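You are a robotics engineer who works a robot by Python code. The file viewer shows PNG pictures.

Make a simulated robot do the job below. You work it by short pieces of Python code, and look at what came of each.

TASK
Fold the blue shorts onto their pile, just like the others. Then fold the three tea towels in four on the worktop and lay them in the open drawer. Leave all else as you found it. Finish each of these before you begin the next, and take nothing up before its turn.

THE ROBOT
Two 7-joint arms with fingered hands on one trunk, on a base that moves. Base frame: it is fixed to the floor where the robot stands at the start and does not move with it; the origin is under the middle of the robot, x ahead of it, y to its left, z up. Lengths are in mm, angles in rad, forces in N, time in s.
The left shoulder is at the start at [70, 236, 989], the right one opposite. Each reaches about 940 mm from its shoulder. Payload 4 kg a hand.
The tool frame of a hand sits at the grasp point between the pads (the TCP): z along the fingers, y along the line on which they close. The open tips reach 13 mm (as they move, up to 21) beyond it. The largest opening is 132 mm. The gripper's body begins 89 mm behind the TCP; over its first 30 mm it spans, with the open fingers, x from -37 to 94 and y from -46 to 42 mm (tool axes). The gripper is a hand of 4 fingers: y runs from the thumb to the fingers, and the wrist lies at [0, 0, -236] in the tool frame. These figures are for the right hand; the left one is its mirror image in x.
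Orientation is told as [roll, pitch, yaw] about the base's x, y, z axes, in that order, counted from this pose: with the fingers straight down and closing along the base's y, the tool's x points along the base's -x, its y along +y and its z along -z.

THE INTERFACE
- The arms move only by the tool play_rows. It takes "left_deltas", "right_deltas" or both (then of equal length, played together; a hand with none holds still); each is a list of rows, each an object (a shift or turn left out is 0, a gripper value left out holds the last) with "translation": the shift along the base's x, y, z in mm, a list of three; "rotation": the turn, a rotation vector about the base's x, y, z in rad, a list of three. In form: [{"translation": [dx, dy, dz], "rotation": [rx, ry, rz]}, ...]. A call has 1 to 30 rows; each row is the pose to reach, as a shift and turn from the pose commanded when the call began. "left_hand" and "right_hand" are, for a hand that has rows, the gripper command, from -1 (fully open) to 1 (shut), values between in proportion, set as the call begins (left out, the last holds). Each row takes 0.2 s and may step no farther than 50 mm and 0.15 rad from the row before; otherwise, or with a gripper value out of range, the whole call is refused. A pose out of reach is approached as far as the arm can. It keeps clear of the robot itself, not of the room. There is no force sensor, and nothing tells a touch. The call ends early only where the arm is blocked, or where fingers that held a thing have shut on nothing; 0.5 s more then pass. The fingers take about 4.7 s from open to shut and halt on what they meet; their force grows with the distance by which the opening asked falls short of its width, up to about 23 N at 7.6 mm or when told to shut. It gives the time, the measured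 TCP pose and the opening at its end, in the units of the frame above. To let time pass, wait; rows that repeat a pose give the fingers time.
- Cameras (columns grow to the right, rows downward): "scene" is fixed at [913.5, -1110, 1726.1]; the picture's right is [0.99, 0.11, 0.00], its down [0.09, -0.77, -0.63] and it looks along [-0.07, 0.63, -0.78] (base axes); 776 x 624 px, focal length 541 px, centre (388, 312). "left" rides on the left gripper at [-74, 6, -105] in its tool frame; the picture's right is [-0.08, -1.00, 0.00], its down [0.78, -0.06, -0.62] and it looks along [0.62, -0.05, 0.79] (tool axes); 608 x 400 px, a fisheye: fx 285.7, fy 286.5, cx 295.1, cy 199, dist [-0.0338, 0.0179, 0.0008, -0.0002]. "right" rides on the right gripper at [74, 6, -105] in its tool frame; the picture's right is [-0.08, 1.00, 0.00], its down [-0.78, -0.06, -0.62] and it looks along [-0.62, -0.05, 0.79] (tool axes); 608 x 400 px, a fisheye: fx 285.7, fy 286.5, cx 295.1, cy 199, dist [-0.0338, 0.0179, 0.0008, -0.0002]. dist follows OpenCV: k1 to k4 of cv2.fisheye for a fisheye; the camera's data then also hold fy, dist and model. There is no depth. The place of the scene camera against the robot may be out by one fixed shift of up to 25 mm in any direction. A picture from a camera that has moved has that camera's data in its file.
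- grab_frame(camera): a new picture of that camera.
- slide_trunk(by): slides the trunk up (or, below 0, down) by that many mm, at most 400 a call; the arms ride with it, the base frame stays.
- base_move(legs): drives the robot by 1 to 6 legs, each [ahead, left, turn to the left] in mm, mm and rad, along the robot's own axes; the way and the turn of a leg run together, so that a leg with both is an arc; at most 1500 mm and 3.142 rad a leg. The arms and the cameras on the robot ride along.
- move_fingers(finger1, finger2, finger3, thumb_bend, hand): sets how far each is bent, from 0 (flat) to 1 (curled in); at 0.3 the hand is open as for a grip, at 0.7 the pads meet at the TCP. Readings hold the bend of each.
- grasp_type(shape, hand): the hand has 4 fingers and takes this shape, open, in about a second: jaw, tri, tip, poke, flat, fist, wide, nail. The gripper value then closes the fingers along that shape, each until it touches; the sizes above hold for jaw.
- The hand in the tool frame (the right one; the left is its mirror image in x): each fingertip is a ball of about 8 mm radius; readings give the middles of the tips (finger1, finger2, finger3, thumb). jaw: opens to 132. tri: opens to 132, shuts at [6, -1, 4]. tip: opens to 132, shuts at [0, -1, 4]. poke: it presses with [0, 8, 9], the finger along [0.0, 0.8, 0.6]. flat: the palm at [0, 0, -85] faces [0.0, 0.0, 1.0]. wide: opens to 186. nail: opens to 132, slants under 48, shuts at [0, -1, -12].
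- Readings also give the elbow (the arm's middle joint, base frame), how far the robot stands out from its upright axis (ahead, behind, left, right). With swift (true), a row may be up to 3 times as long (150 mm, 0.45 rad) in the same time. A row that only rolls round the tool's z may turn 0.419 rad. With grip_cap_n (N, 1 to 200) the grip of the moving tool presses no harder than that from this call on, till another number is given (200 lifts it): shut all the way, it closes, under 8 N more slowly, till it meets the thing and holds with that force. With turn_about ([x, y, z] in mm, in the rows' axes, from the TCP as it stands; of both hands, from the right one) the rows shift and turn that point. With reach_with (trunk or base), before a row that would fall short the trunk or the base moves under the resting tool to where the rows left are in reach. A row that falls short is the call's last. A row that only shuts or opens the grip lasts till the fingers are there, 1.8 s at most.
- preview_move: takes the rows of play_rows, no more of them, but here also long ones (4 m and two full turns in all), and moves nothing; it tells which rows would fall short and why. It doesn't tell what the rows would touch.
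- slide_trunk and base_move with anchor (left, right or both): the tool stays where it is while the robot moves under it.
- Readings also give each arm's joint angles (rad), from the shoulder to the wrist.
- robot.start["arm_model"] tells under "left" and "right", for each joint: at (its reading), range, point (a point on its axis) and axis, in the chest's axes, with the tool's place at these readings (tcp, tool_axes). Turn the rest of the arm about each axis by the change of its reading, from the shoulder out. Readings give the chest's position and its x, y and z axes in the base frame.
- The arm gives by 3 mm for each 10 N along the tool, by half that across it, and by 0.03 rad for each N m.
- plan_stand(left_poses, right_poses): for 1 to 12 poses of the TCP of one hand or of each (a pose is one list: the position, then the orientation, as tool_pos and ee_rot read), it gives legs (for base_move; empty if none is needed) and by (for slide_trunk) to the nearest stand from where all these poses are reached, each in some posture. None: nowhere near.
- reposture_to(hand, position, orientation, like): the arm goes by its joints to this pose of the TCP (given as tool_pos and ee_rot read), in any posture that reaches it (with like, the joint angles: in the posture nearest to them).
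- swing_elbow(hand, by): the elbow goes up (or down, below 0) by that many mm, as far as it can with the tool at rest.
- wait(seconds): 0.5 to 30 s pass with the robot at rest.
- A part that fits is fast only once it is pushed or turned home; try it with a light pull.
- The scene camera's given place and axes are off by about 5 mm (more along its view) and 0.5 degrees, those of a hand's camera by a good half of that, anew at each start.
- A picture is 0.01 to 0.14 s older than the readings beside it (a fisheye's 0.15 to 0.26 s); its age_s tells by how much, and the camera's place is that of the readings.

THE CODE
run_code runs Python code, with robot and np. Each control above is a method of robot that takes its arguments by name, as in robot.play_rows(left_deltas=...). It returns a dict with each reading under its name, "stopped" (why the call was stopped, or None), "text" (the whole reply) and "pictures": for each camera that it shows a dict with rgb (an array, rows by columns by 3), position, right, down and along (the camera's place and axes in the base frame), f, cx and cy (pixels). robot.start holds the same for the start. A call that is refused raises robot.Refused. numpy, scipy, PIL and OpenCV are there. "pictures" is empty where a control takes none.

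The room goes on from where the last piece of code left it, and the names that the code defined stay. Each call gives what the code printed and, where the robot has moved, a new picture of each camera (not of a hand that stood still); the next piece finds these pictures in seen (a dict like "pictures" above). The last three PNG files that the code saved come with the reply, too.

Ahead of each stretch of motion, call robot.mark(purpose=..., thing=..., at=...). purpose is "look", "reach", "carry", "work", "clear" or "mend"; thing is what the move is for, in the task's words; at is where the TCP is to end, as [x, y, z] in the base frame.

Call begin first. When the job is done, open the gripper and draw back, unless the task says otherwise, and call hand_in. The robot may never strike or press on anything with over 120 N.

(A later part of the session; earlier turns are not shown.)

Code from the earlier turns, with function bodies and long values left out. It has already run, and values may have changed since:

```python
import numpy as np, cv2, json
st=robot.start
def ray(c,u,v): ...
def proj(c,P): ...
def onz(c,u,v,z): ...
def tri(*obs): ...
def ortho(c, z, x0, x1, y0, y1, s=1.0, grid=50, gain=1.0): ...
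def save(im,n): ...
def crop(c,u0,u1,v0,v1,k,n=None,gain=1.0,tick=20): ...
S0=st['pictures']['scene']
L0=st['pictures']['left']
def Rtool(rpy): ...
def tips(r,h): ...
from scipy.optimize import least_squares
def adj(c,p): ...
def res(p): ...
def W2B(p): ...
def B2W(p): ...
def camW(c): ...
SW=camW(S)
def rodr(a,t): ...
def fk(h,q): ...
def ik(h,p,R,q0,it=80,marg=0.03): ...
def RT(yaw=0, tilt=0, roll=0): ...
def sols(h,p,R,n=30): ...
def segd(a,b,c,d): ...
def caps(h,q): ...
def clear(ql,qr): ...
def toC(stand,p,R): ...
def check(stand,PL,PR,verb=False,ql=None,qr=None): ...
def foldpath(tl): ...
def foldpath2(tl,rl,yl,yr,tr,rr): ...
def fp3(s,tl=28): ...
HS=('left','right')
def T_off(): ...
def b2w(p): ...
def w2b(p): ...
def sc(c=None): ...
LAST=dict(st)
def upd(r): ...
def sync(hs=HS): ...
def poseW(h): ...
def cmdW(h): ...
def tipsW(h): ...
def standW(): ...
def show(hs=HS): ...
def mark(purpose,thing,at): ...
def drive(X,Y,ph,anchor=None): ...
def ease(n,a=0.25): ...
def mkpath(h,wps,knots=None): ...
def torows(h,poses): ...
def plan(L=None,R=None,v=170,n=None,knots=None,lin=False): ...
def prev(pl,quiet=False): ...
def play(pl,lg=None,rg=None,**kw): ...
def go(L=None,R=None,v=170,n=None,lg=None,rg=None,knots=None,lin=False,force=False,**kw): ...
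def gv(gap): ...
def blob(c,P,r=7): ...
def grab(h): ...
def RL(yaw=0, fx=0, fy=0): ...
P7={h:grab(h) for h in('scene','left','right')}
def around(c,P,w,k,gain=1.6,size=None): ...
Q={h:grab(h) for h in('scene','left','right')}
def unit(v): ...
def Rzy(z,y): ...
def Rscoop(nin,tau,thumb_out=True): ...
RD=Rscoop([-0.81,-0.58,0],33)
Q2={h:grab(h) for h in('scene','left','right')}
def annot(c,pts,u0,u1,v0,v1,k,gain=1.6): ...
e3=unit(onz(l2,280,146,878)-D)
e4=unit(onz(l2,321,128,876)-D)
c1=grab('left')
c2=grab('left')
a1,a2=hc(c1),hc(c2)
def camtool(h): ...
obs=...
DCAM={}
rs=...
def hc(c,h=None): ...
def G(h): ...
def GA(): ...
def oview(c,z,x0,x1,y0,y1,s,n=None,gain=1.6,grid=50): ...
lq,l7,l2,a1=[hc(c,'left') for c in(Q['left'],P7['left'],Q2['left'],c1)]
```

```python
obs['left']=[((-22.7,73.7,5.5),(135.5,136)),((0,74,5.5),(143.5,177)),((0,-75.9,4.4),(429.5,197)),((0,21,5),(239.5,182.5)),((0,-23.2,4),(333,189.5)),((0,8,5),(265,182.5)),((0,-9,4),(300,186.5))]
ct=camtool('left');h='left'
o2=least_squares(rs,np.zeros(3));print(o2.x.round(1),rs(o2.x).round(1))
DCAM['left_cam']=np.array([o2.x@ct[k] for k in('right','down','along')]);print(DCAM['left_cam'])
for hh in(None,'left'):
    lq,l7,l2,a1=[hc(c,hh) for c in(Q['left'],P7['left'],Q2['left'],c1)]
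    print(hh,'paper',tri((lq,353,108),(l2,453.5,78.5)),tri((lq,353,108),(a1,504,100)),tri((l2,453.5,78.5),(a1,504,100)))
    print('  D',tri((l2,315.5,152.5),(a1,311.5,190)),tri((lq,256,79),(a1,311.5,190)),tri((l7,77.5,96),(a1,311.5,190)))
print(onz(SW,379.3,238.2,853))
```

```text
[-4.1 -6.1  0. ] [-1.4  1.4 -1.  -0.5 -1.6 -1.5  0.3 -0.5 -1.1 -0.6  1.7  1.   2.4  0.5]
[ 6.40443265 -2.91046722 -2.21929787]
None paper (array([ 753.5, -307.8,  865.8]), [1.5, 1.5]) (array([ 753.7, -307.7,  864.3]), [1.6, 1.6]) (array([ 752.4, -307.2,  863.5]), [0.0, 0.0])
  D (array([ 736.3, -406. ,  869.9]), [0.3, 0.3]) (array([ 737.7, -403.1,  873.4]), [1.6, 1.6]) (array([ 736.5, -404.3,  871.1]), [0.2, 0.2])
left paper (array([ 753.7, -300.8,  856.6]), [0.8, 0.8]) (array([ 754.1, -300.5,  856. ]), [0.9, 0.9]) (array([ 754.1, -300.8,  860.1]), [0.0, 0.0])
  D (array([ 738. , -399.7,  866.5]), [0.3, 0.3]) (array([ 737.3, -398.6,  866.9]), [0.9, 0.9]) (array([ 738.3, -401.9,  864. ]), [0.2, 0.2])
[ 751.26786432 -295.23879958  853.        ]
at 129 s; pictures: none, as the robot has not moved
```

```python
D=np.array([738,-400.,866]);pin=D+9*e3+8*e4;pin[2]=870.5;pD=pin-RD@np.array([0,-1,4.])
mark('mend','red tea towel',pD)
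r=go([pD+[12,8,16],pD+[6,4,2],pD],n=8,lg=gv(25));show(['left']);print(tipsW('left').round(1),LAST['left_fingertips'])
c1=G('left');crop(c1,200,380,90,260,6,'a.png',1.6,10)
```

```text
left W [ 730.4 -396.7  877. ] cmd [ 728.5 -398.5  874.4] z [-0.44 -0.32 -0.84] y [-0.68 -0.49  0.54] gap 24.8 q [ 1.77  0.64 -2.21  1.83 -0.9   0.58  0.23]
stand [ 335.5 -534.     0.8 1258.3] t 130.7
[[ 651.5 -424.7  942.7]
 [ 715.6 -407.9  883.5]
 [ 677.3 -461.8  942.7]
 [ 743.2 -387.9  864.6]] [[-23.2, 103.2, -11.8], [0.5, 19.1, 4.6], [22.0, 103.7, -11.3], [0.3, -19.8, 2.0]]
at 131 s; pictures: scene, left, a.png
```

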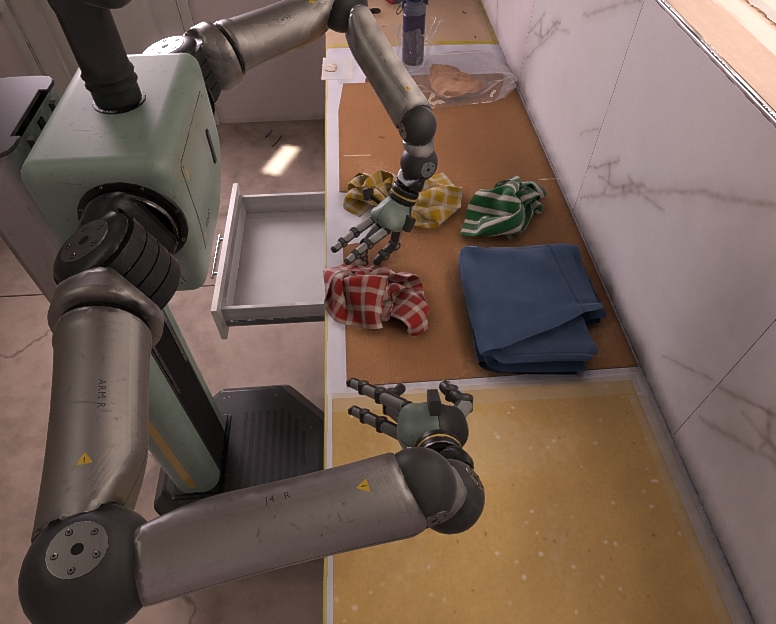

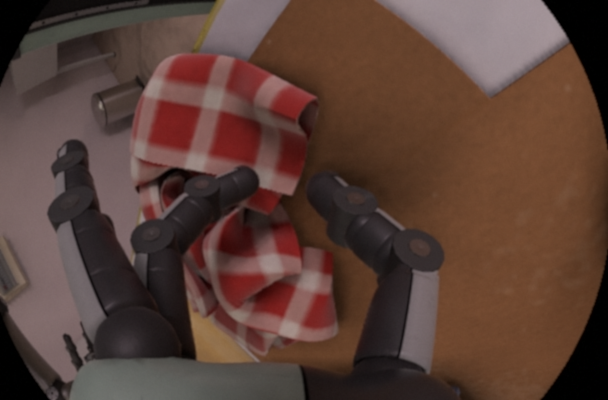

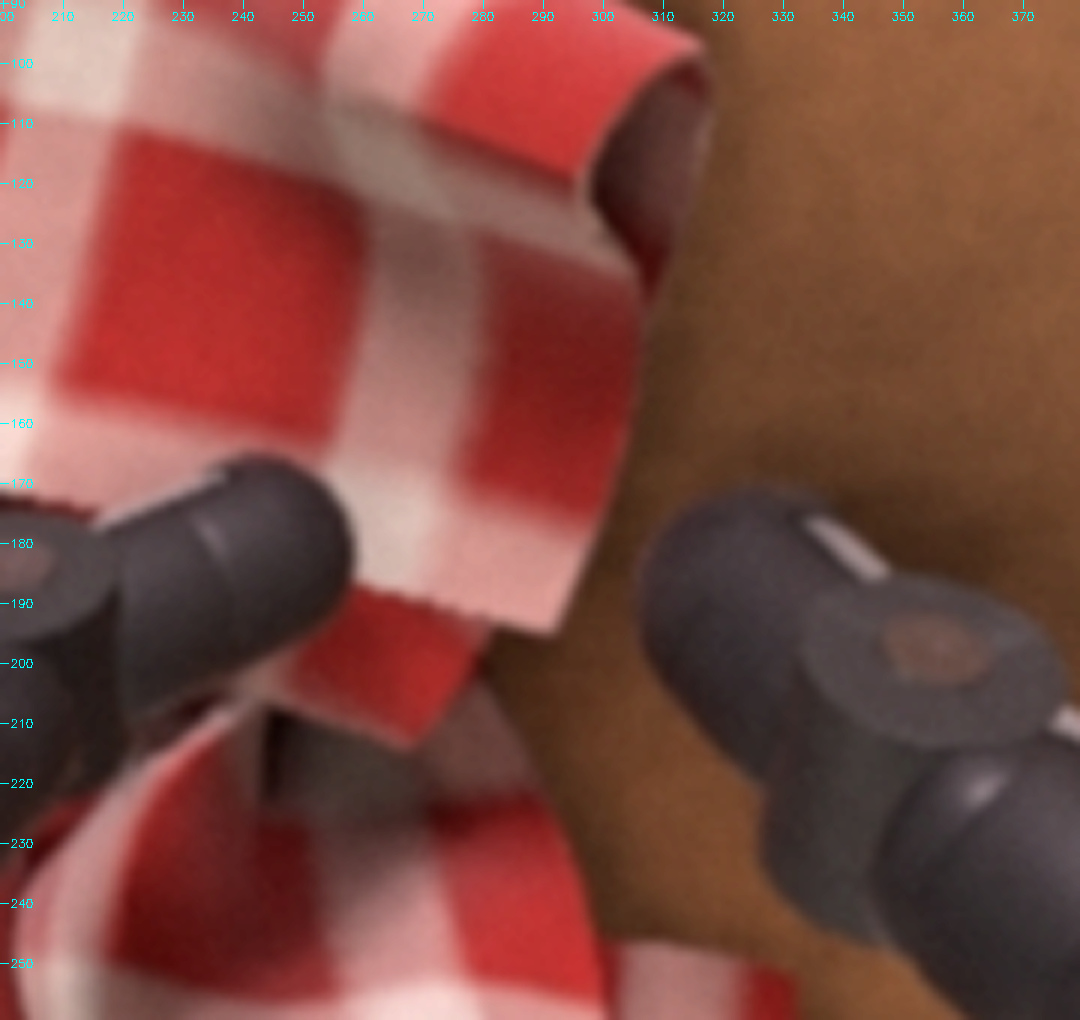

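```python
p1=pD+7*e3+1*e4;p1[2]=875
r=go([p1],n=3);c1=G('left')
r=go([p1+[0,0,-1.5]],n=4,lg=1);show(['left']);c2=G('left')
r=go([p1+[8,6,32]],v=60);c3=G('left')
save(np.hstack([crop(c,220,350,100,250,4,None,1.6,10) for c in(c1,c2,c3)]),'a.png')
```

```text
left W [ 723.1 -401.   873.9] cmd [ 723.  -402.5  873.5] z [-0.44 -0.32 -0.84] y [-0.68 -0.49  0.54] gap 0.0 q [ 1.76  0.64 -2.2   1.85 -0.9   0.56  0.24]
stand [ 335.5 -534.     0.8 1258.3] t 135.8
at 137 s; pictures: scene, left, a.png
```

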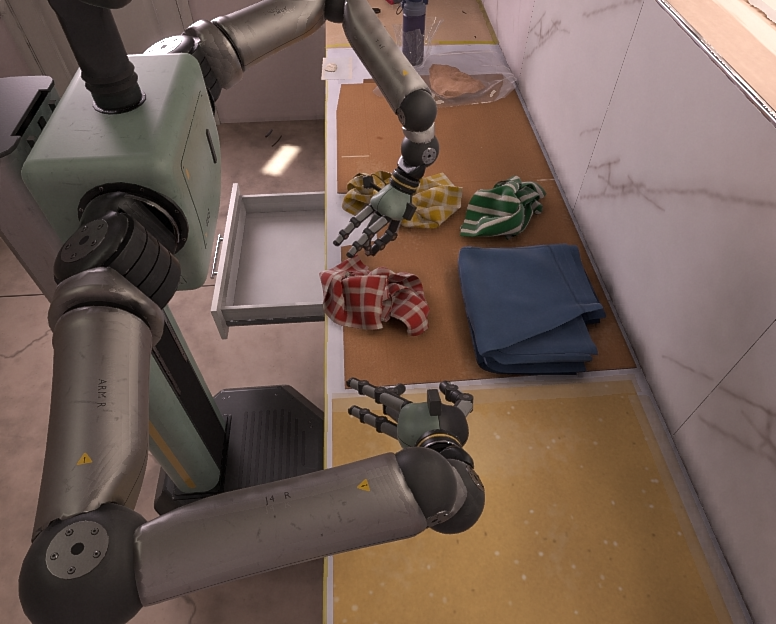

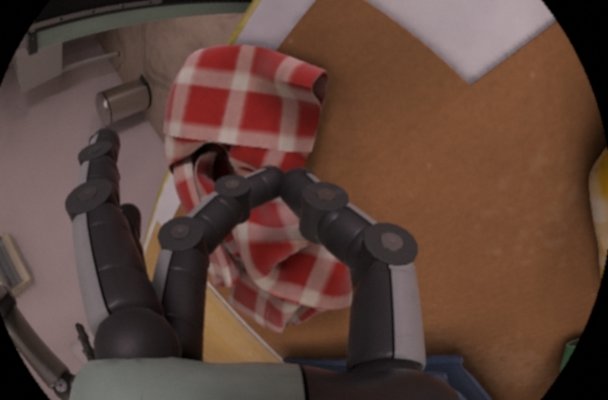

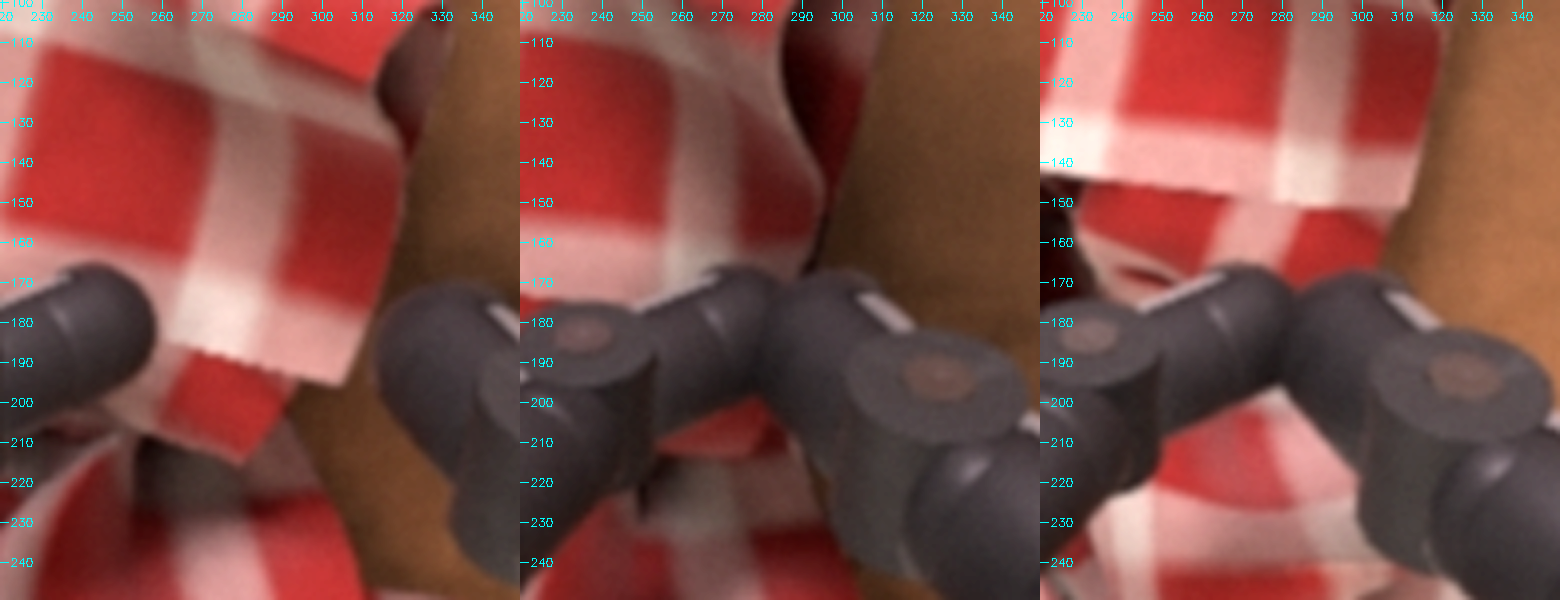

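```python
s1=G('scene')
a=S0['rgb'].astype(float);b=s1['rgb'].astype(float)
d=np.clip(128+(b-a)*2,0,255).astype(np.uint8)
save(cv2.resize(d[0:460,300:680],None,fx=3,fy=3,interpolation=cv2.INTER_NEAREST),'a.png')
b0=Q2['scene']['rgb'].astype(float)
d=np.clip(128+(b0-a)*2,0,255).astype(np.uint8)
save(cv2.resize(d[0:460,300:680],None,fx=3,fy=3,interpolation=cv2.INTER_NEAREST),'b.png')
```

```text
at 137 s; pictures: a.png, b.png
```

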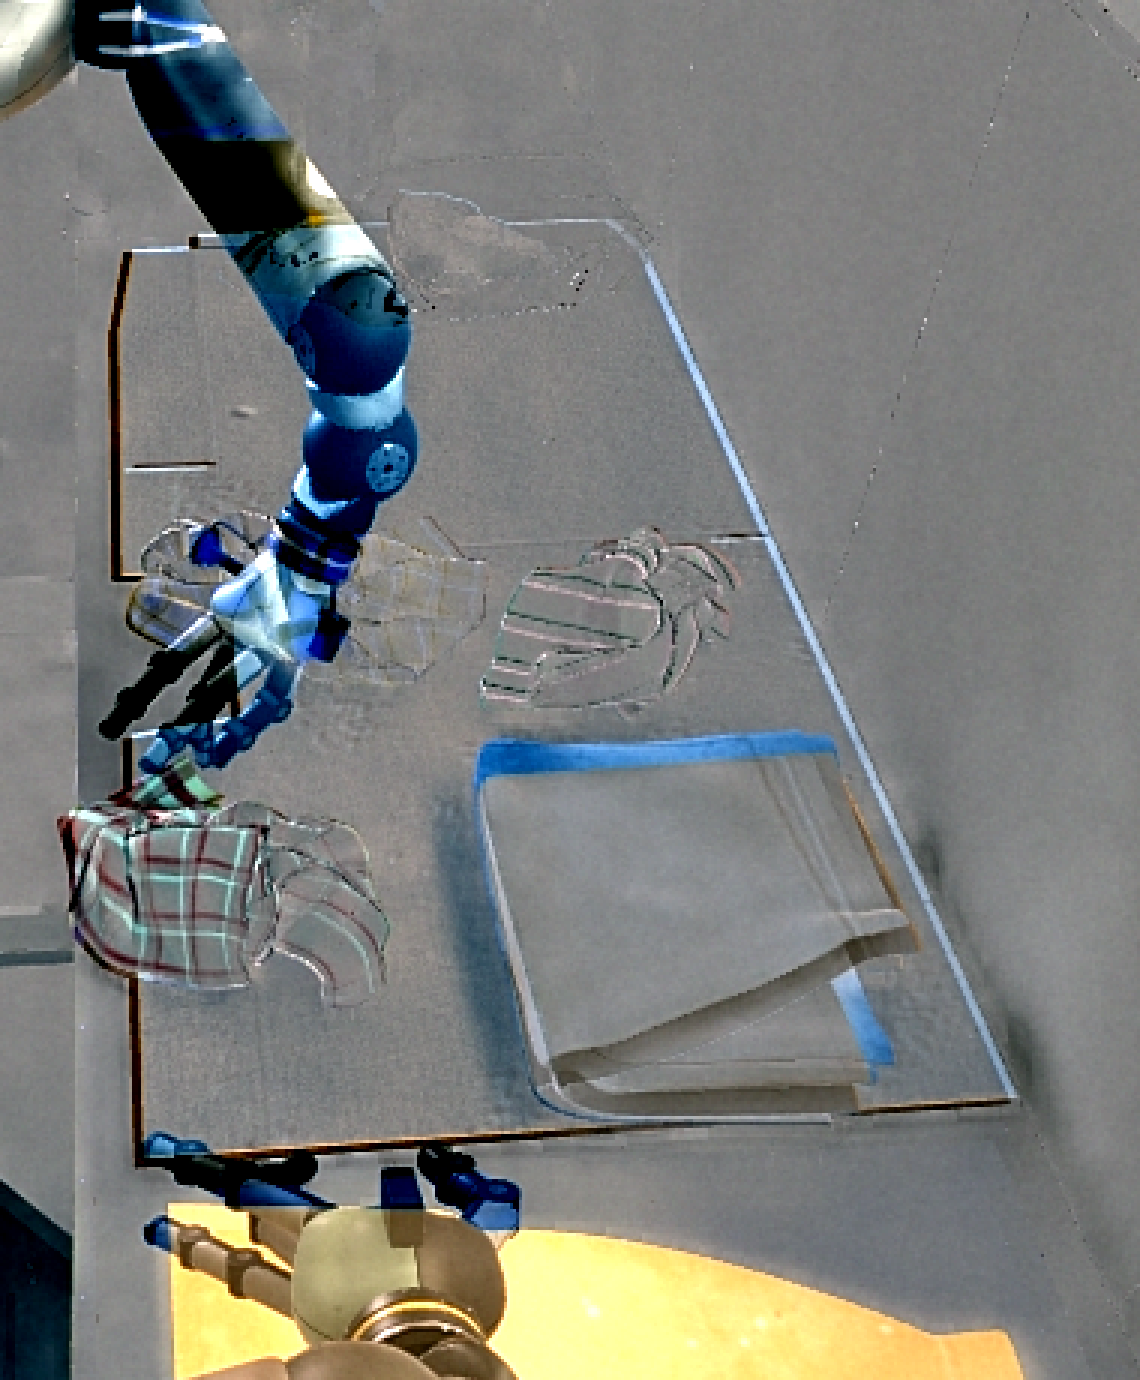

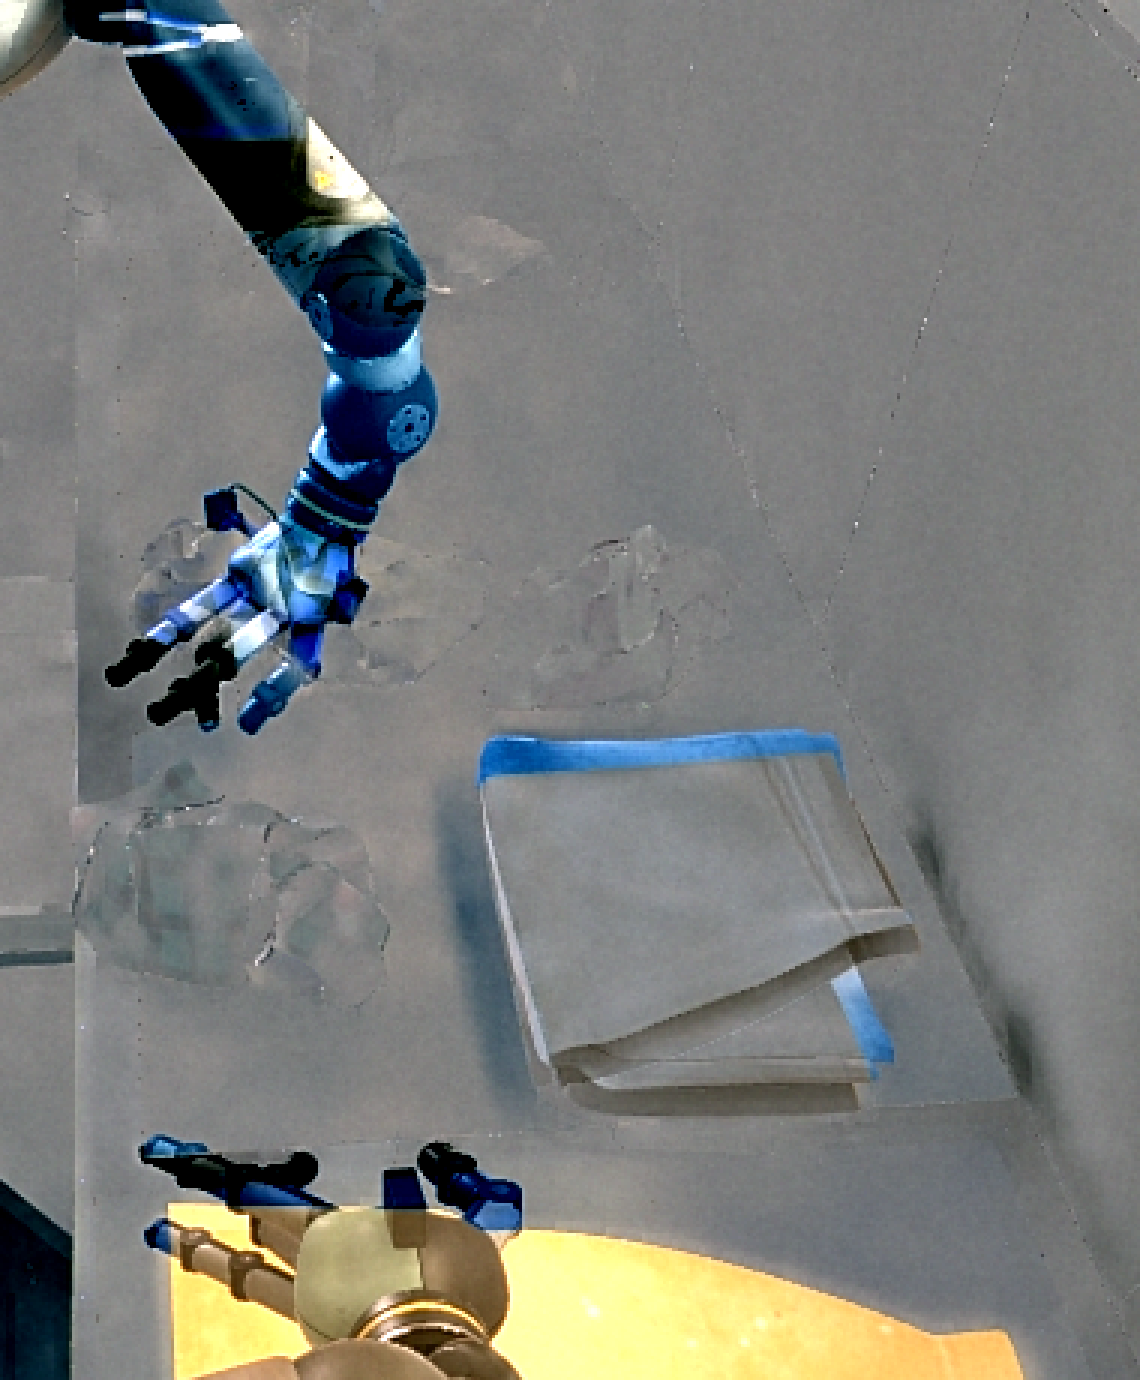

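```python
Q3=GA()
a=oview(Q3['left'],866,600,800,-500,-320,4.5,None,1.6,20)
b=oview(Q3['scene'],866,600,800,-500,-320,4.5,None,1.6,20)
save(np.hstack([a,b]),'a.png')
```

```text
at 137 s; pictures: a.png
```

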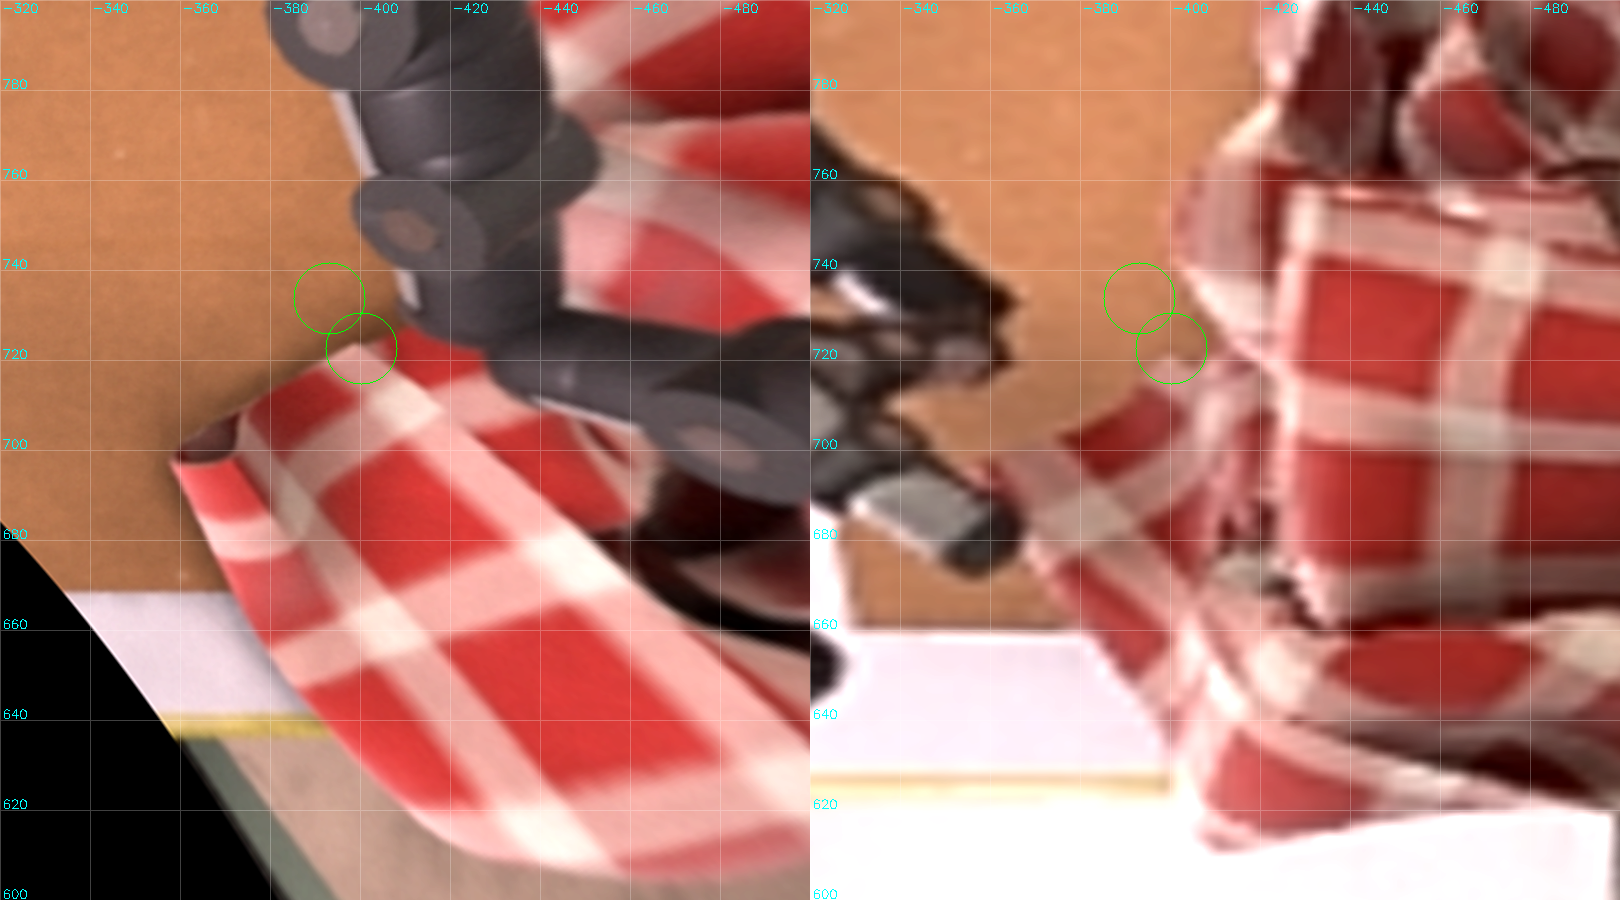

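```python
mark('mend','red tea towel',[686,-372,868])
r=go([([705,-380,925],RL(80,-8,-5)),([687,-372,900],RT(30)),([686,-372,868],RT(25))],v=130,lg=gv(34));show(['left'])
c1=G('left')
r=go([[686,-372,867.5]],n=6,lg=1);show(['left']);c2=G('left')
r=go([[692,-374,905]],v=70);c3=G('left')
save(np.hstack([crop(c,200,370,90,270,3.6,None,1.6,20) for c in(c1,c2,c3)]),'a.png')
```

```text
left W [ 686.4 -370.7  869.8] cmd [ 686. -372.  868.] z [ 0. -0. -1.] y [-0.42  0.91 -0.  ] gap 34.0 q [ 1.83  0.59 -2.19  2.34 -1.07 -0.16 -1.08]
stand [ 335.5 -534.     0.8 1259.1] t 143.2
left W [ 686.2 -370.3  869.7] cmd [ 686.  -372.   867.5] z [ 0. -0. -1.] y [-0.42  0.91 -0.  ] gap 1.4 q [ 1.83  0.59 -2.19  2.34 -1.07 -0.16 -1.08]
stand [ 335.5 -534.     0.8 1259. ] t 146.6
at 148 s; pictures: scene, left, a.png
```

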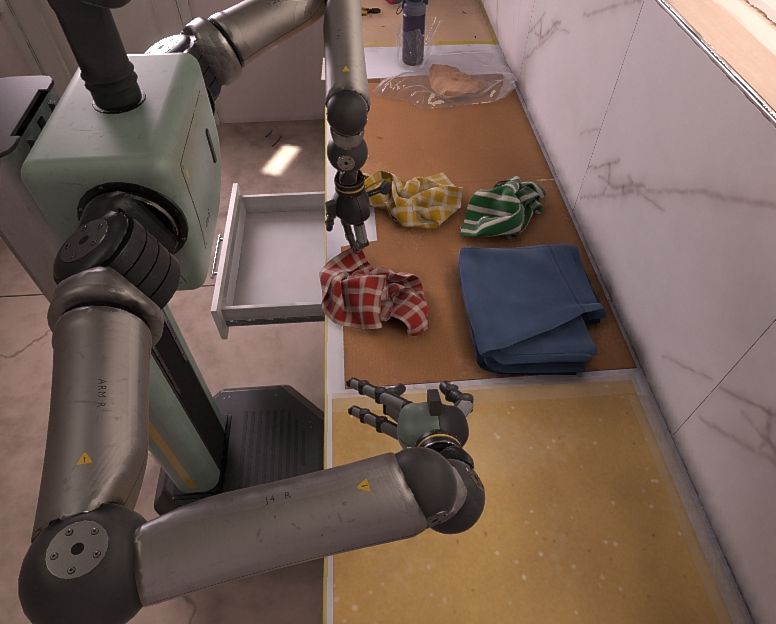

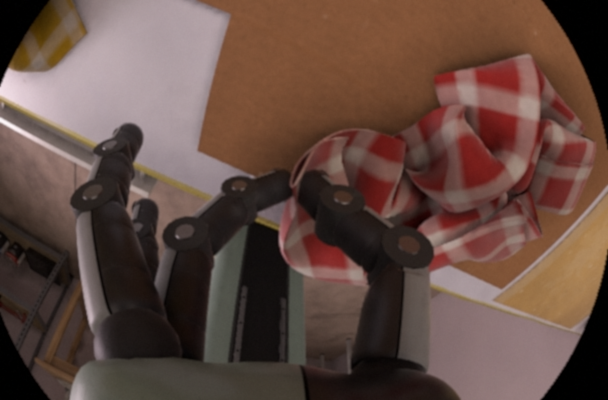

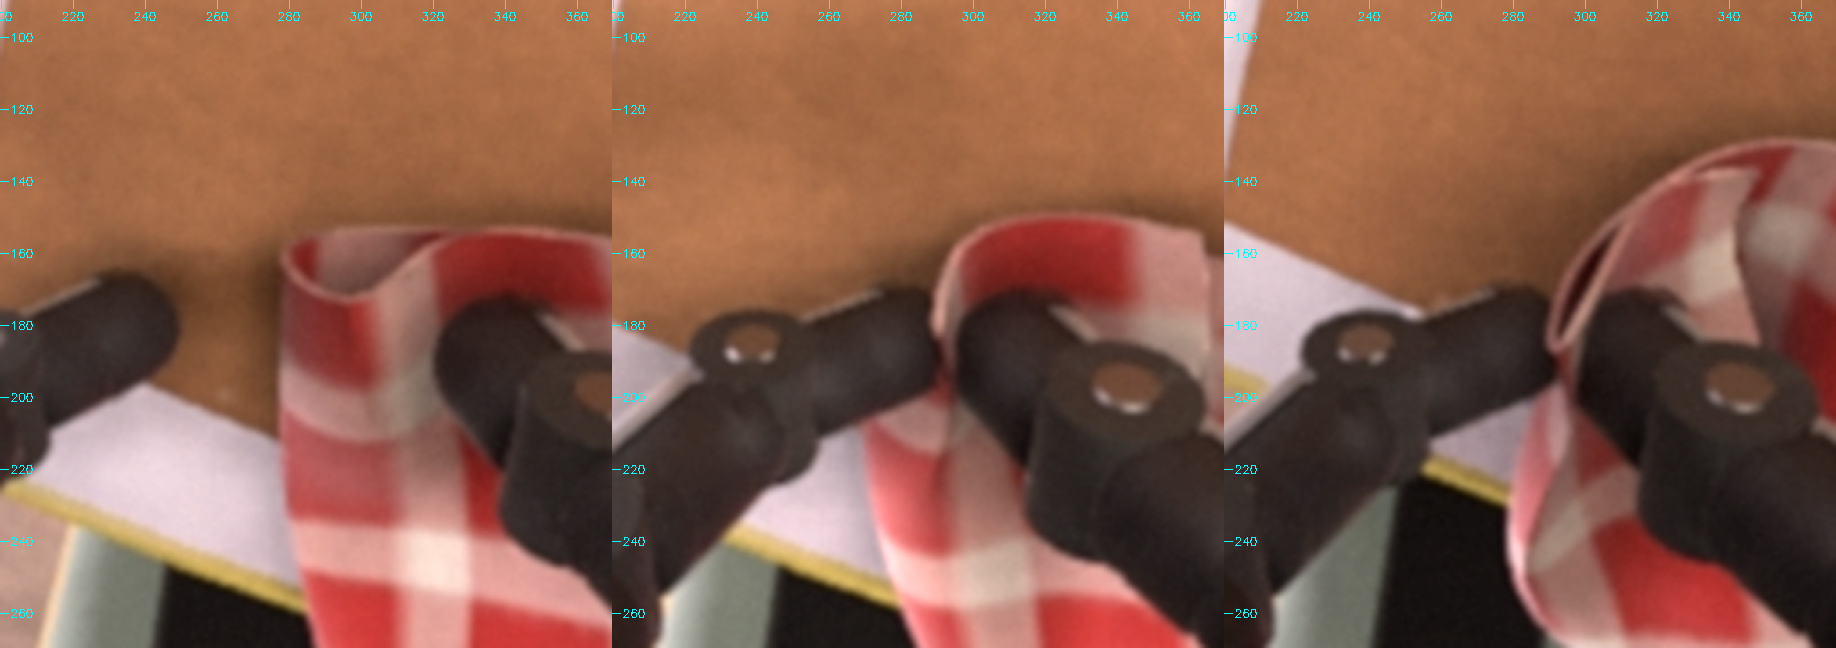

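```python
mark('carry','red tea towel',[780,-560,1370])
r=go([([725,-420,1050],RL(45,0,-10)),([765,-500,1230],RL(70,0,-45)),([780,-560,1370],RL(90,0,-75))],v=170);show()
Q4=GA()
crop(Q4['scene'],300,520,60,380,3.5,'a.png',1.7,20)
```

```text
left W [ 780.7 -558.9 1370.7] cmd [ 780. -560. 1370.] z [ 0.   -0.97 -0.26] y [-1. -0. -0.] gap 1.1 q [ 1.92  0.96 -1.38  2.07 -0.39  0.57  0.3 ]
right W [ 789.5 -828.8 1040.1] cmd [ 790. -830. 1040.] z [ 0.    0.87 -0.5 ] y [-1.    0.01  0.  ] gap 49.4 q [ 1.96  1.48 -2.1   1.82 -0.89  0.95 -0.94]
stand [ 335.5 -534.     0.8 1258.2] t 152.4
at 154 s; pictures: scene, left, a.png
```

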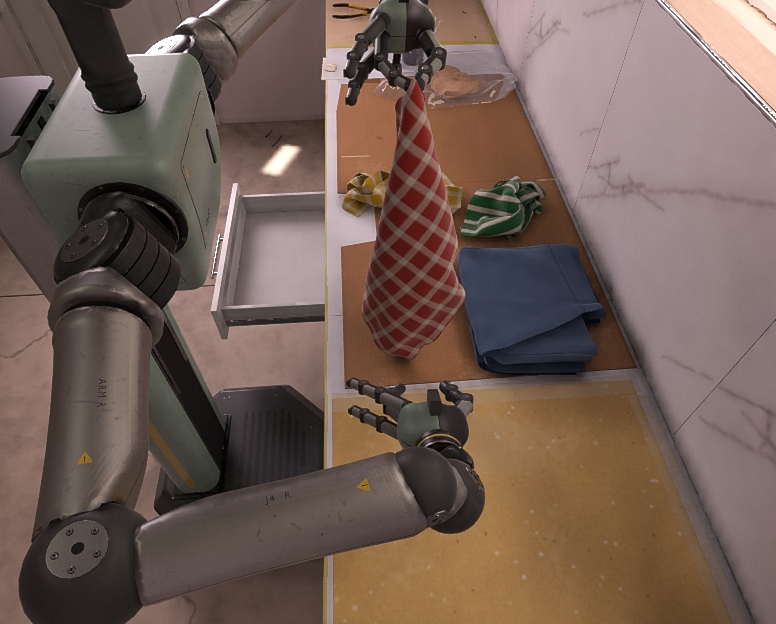

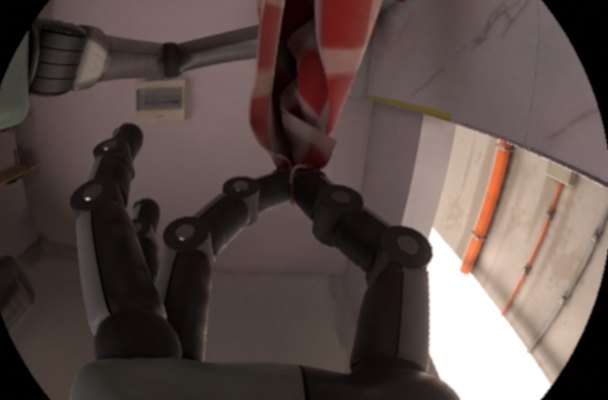

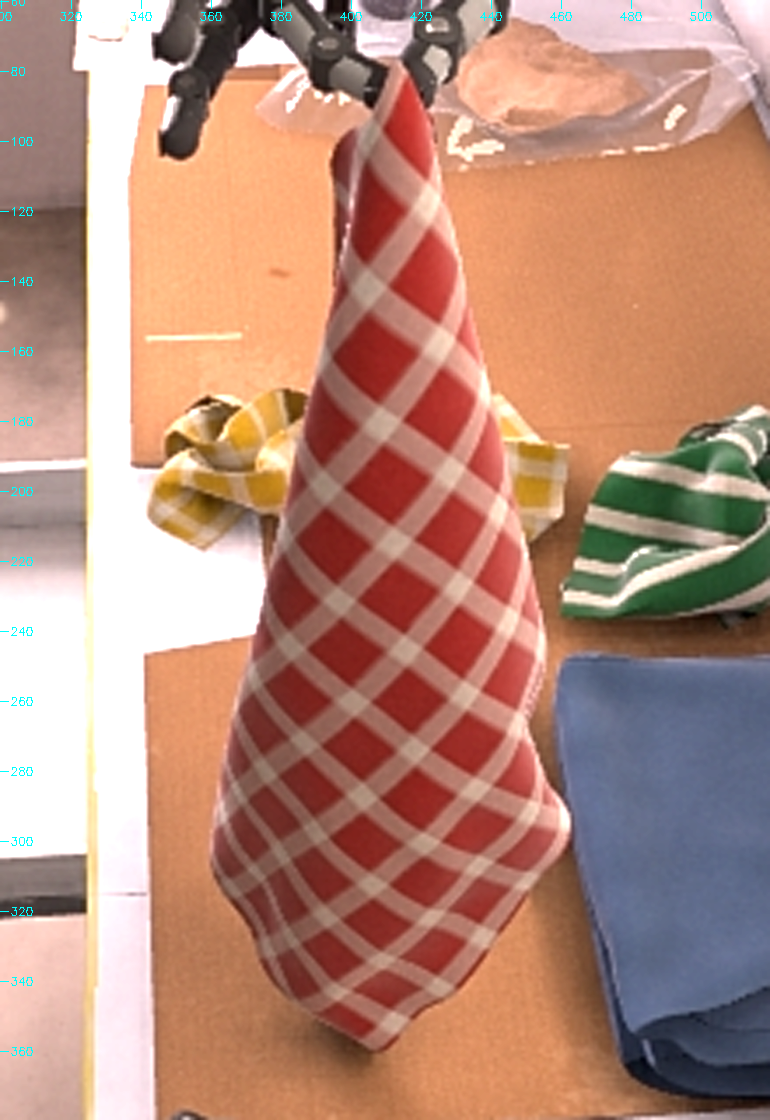

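```python
Q4=GA()
c=Q4['right'];im=np.clip(c['rgb']*1.8,0,255).astype(np.uint8)
save(cv2.resize(im[::-1,::-1],None,fx=2.5,fy=2.5,interpolation=cv2.INTER_CUBIC),'a.png')
crop(Q4['left'],220,420,0,220,5,'b.png',2,10)
print(onz(SW,408,360,855))
```

```text
[ 785.83575    -646.02047505  855.        ]
at 156 s; pictures: a.png, b.png
```

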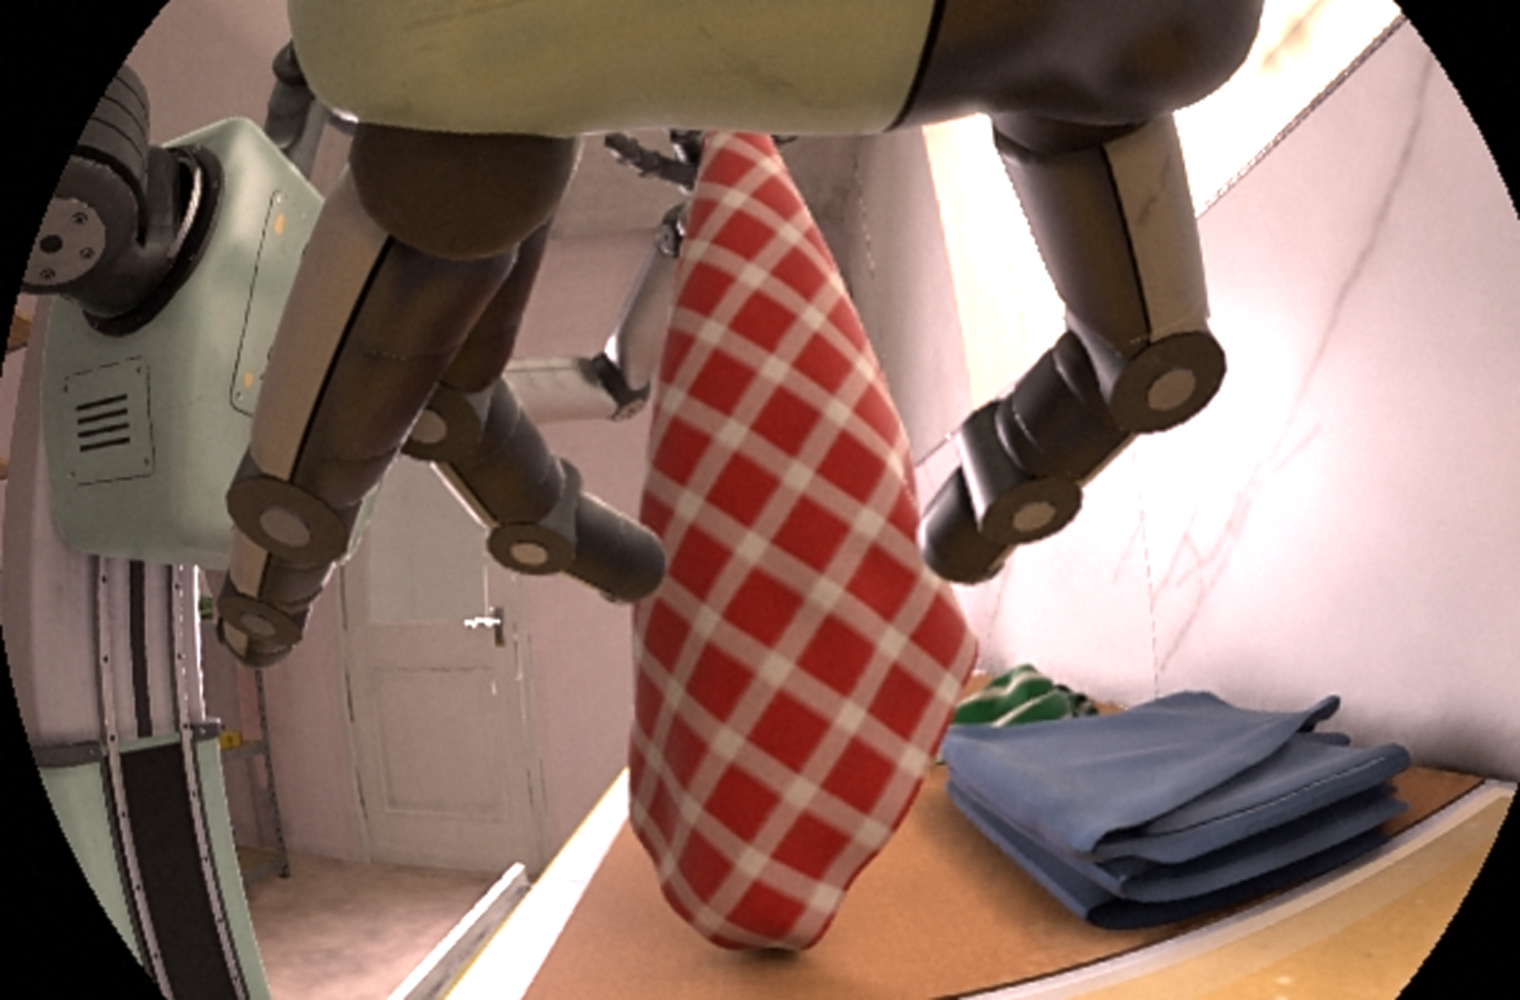

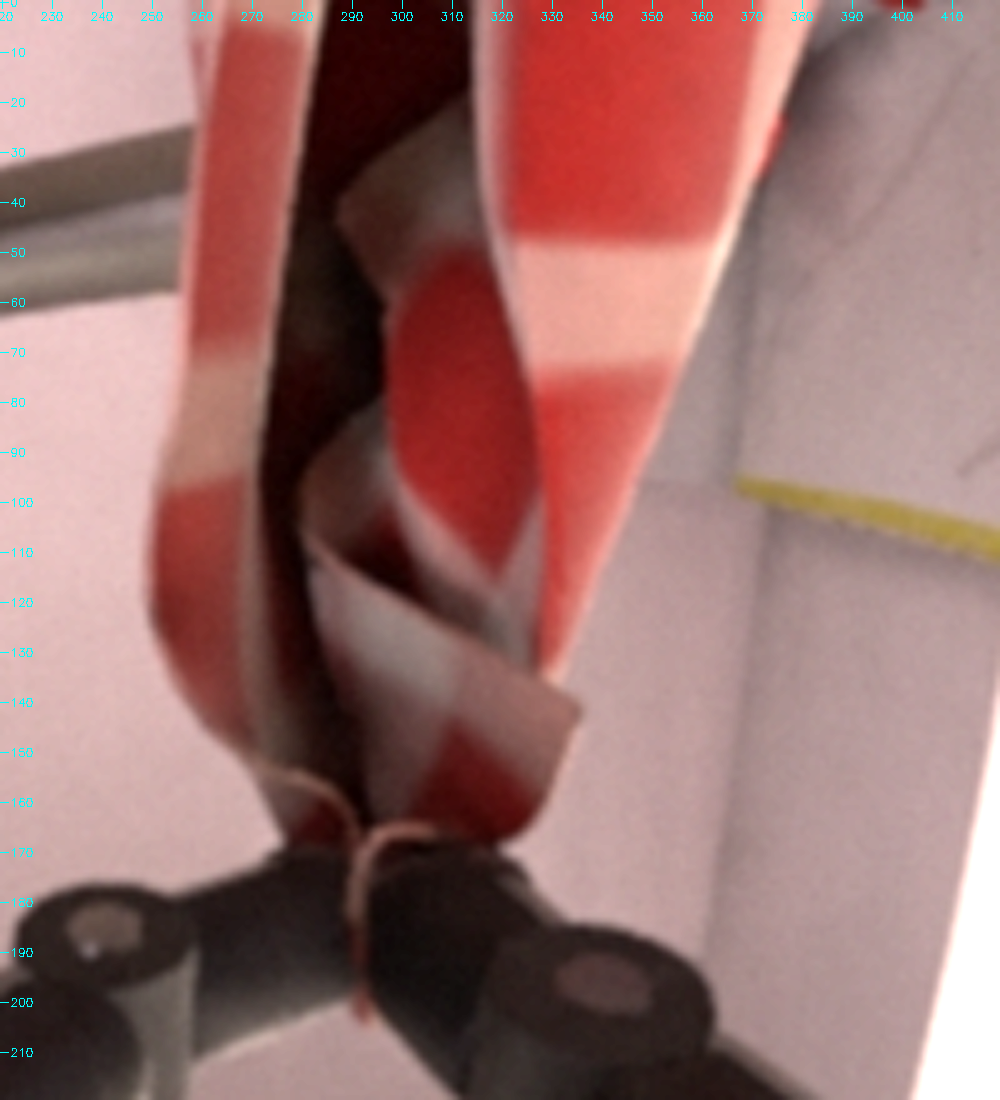

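```python
mark('carry','red tea towel',[810,-570,1490])
r=go([([810,-570,1490],RL(195,0,-72))],v=170);show()
robot.wait(seconds=1)
Q5=GA()
crop(Q5['scene'],300,520,0,380,3,'a.png',1.7,20)
def flipview(c,n,k=2.5,gain=1.8):
    im=np.clip(c['rgb']*gain,0,255).astype(np.uint8);im=cv2.resize(im[::-1,::-1],None,fx=k,fy=k,interpolation=cv2.INTER_CUBIC)
    for u in range(0,608,20):
        p=int((607-u+.5)*k);cv2.line(im,(p,0),(p,8),(0,255,255),1);cv2.putText(im,str(u),(p-12,20),0,0.38,(0,255,255),1)
    for v in range(0,400,20):
        p=int((399-v+.5)*k);cv2.line(im,(0,p),(8,p),(0,255,255),1);cv2.putText(im,str(v),(10,p+4),0,0.38,(0,255,255),1)
    save(im,n)
flipview(Q5['right'],'b.png')
```

```text
left W [ 810.3 -568.4 1490.7] cmd [ 810. -570. 1490.] z [ 0.   -0.95 -0.31] y [ 0.26 -0.3   0.92] gap 0.5 q [ 2.    0.7  -1.1   1.67 -0.81  0.74  2.07]
right W [ 789.4 -828.9 1040. ] cmd [ 790. -830. 1040.] z [ 0.    0.87 -0.5 ] y [-1.    0.01  0.  ] gap 49.4 q [ 1.96  1.48 -2.1   1.82 -0.89  0.95 -0.93]
stand [ 335.5 -534.     0.8 1257.8] t 161.7
at 165 s; pictures: scene, left, a.png, b.png
```

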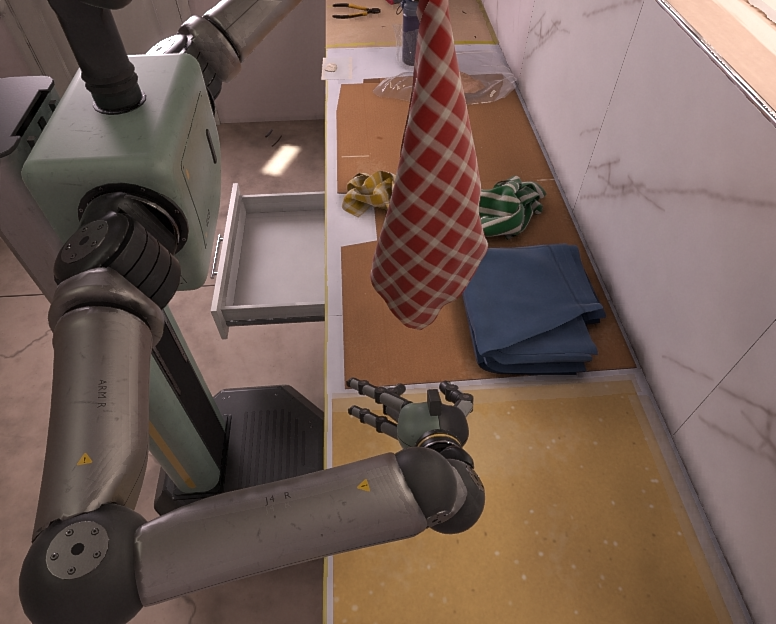

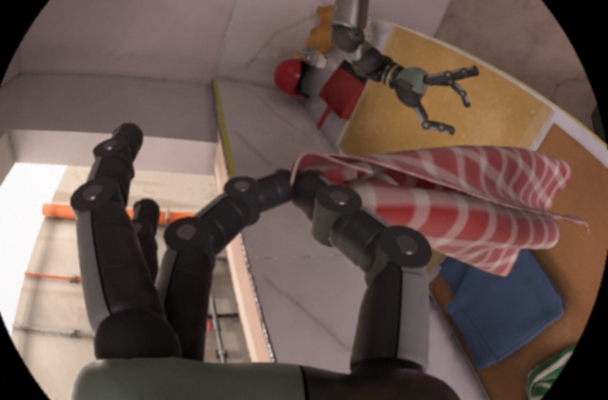

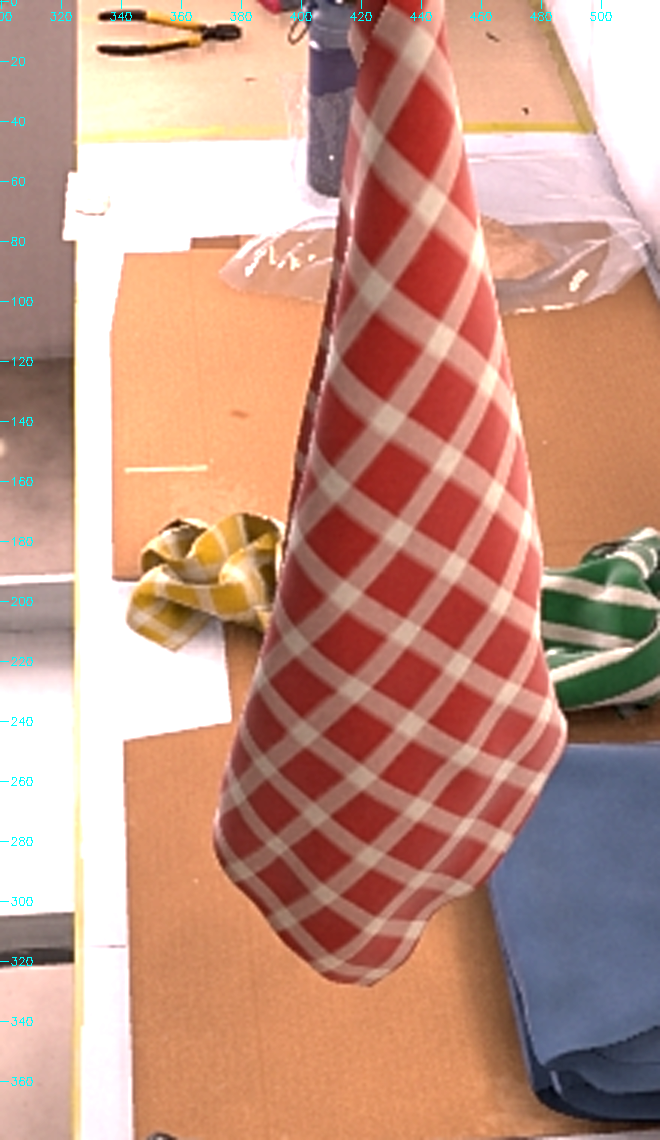

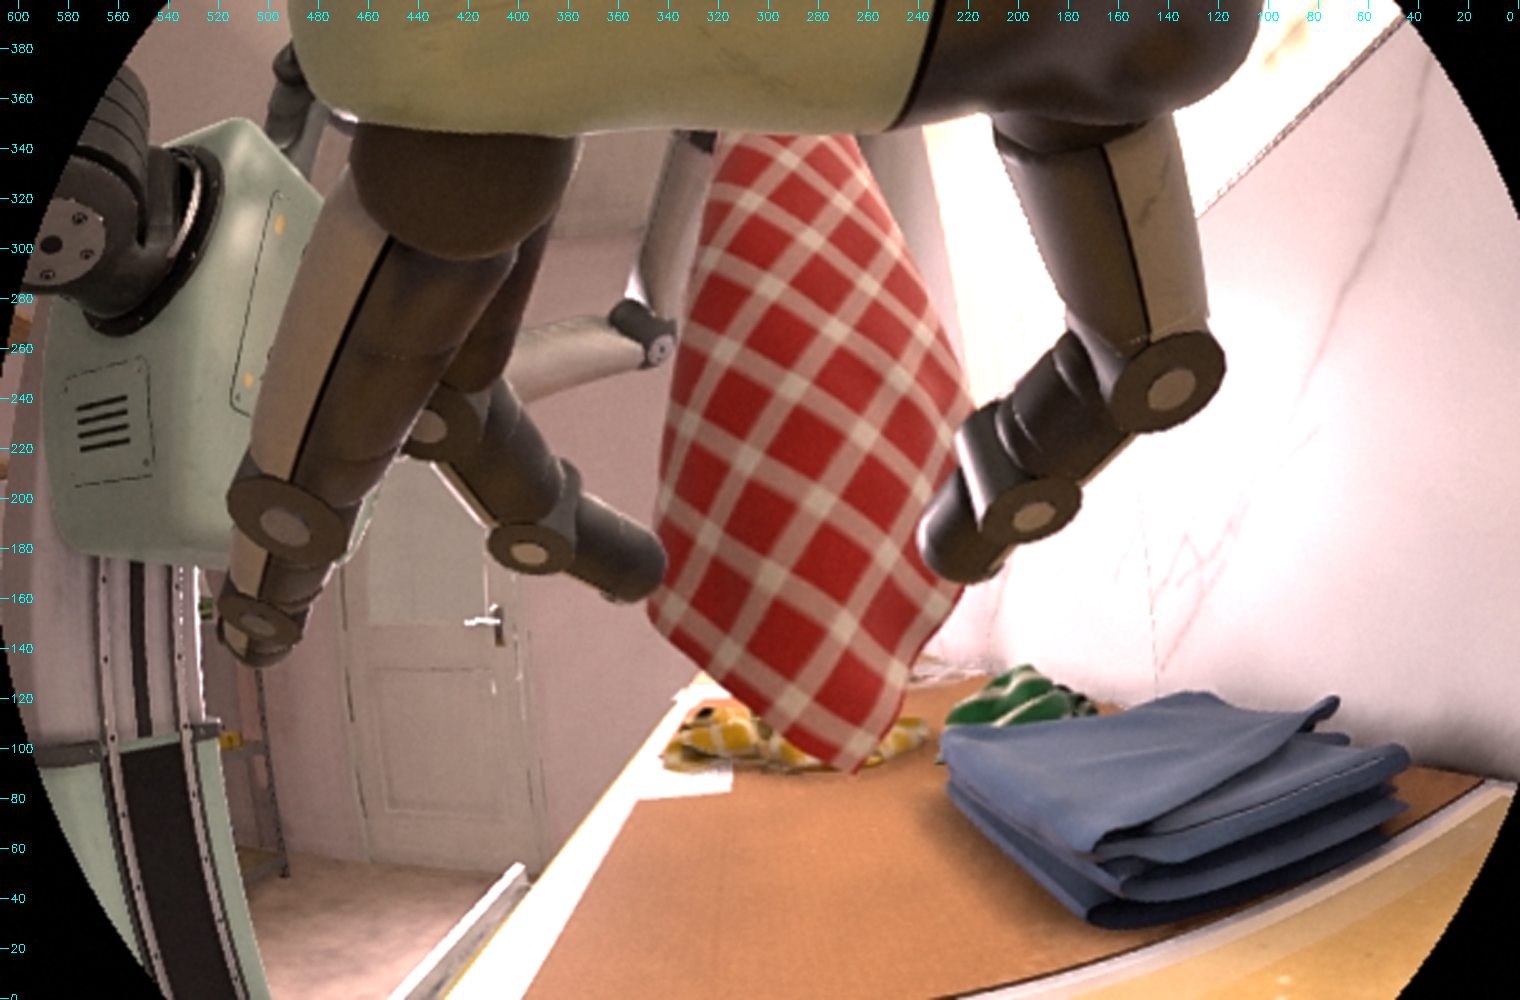

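```python
crop(Q5['left'],280,608,120,300,5.5,'a.png',1.7,10)
print('C',tri((Q5['right'],265,90),(Q5['scene'],424,327)))
for z in(1000,1030,1060,1100): print(z,onz(Q5['left'],587,226,z).round(),onz(Q5['left'],508,275,z).round(),onz(Q5['left'],570,170,z).round())
print(Q5['left']['position'])
```

```text
C (array([ 819.4, -636.2,  944.7]), [5.5, 5.5])
1000 [ 772. -495. 1000.] [ 946. -541. 1000.] [ 727. -581. 1000.]
1030 [ 770. -494. 1030.] [ 934. -537. 1030.] [ 727. -575. 1030.]
1060 [ 768. -493. 1060.] [ 923. -534. 1060.] [ 728. -569. 1060.]
1100 [ 765. -491. 1100.] [ 907. -529. 1100.] [ 728. -561. 1100.]
[ 734.52772742 -473.88863695 1542.98730136]
at 165 s; pictures: a.png
```

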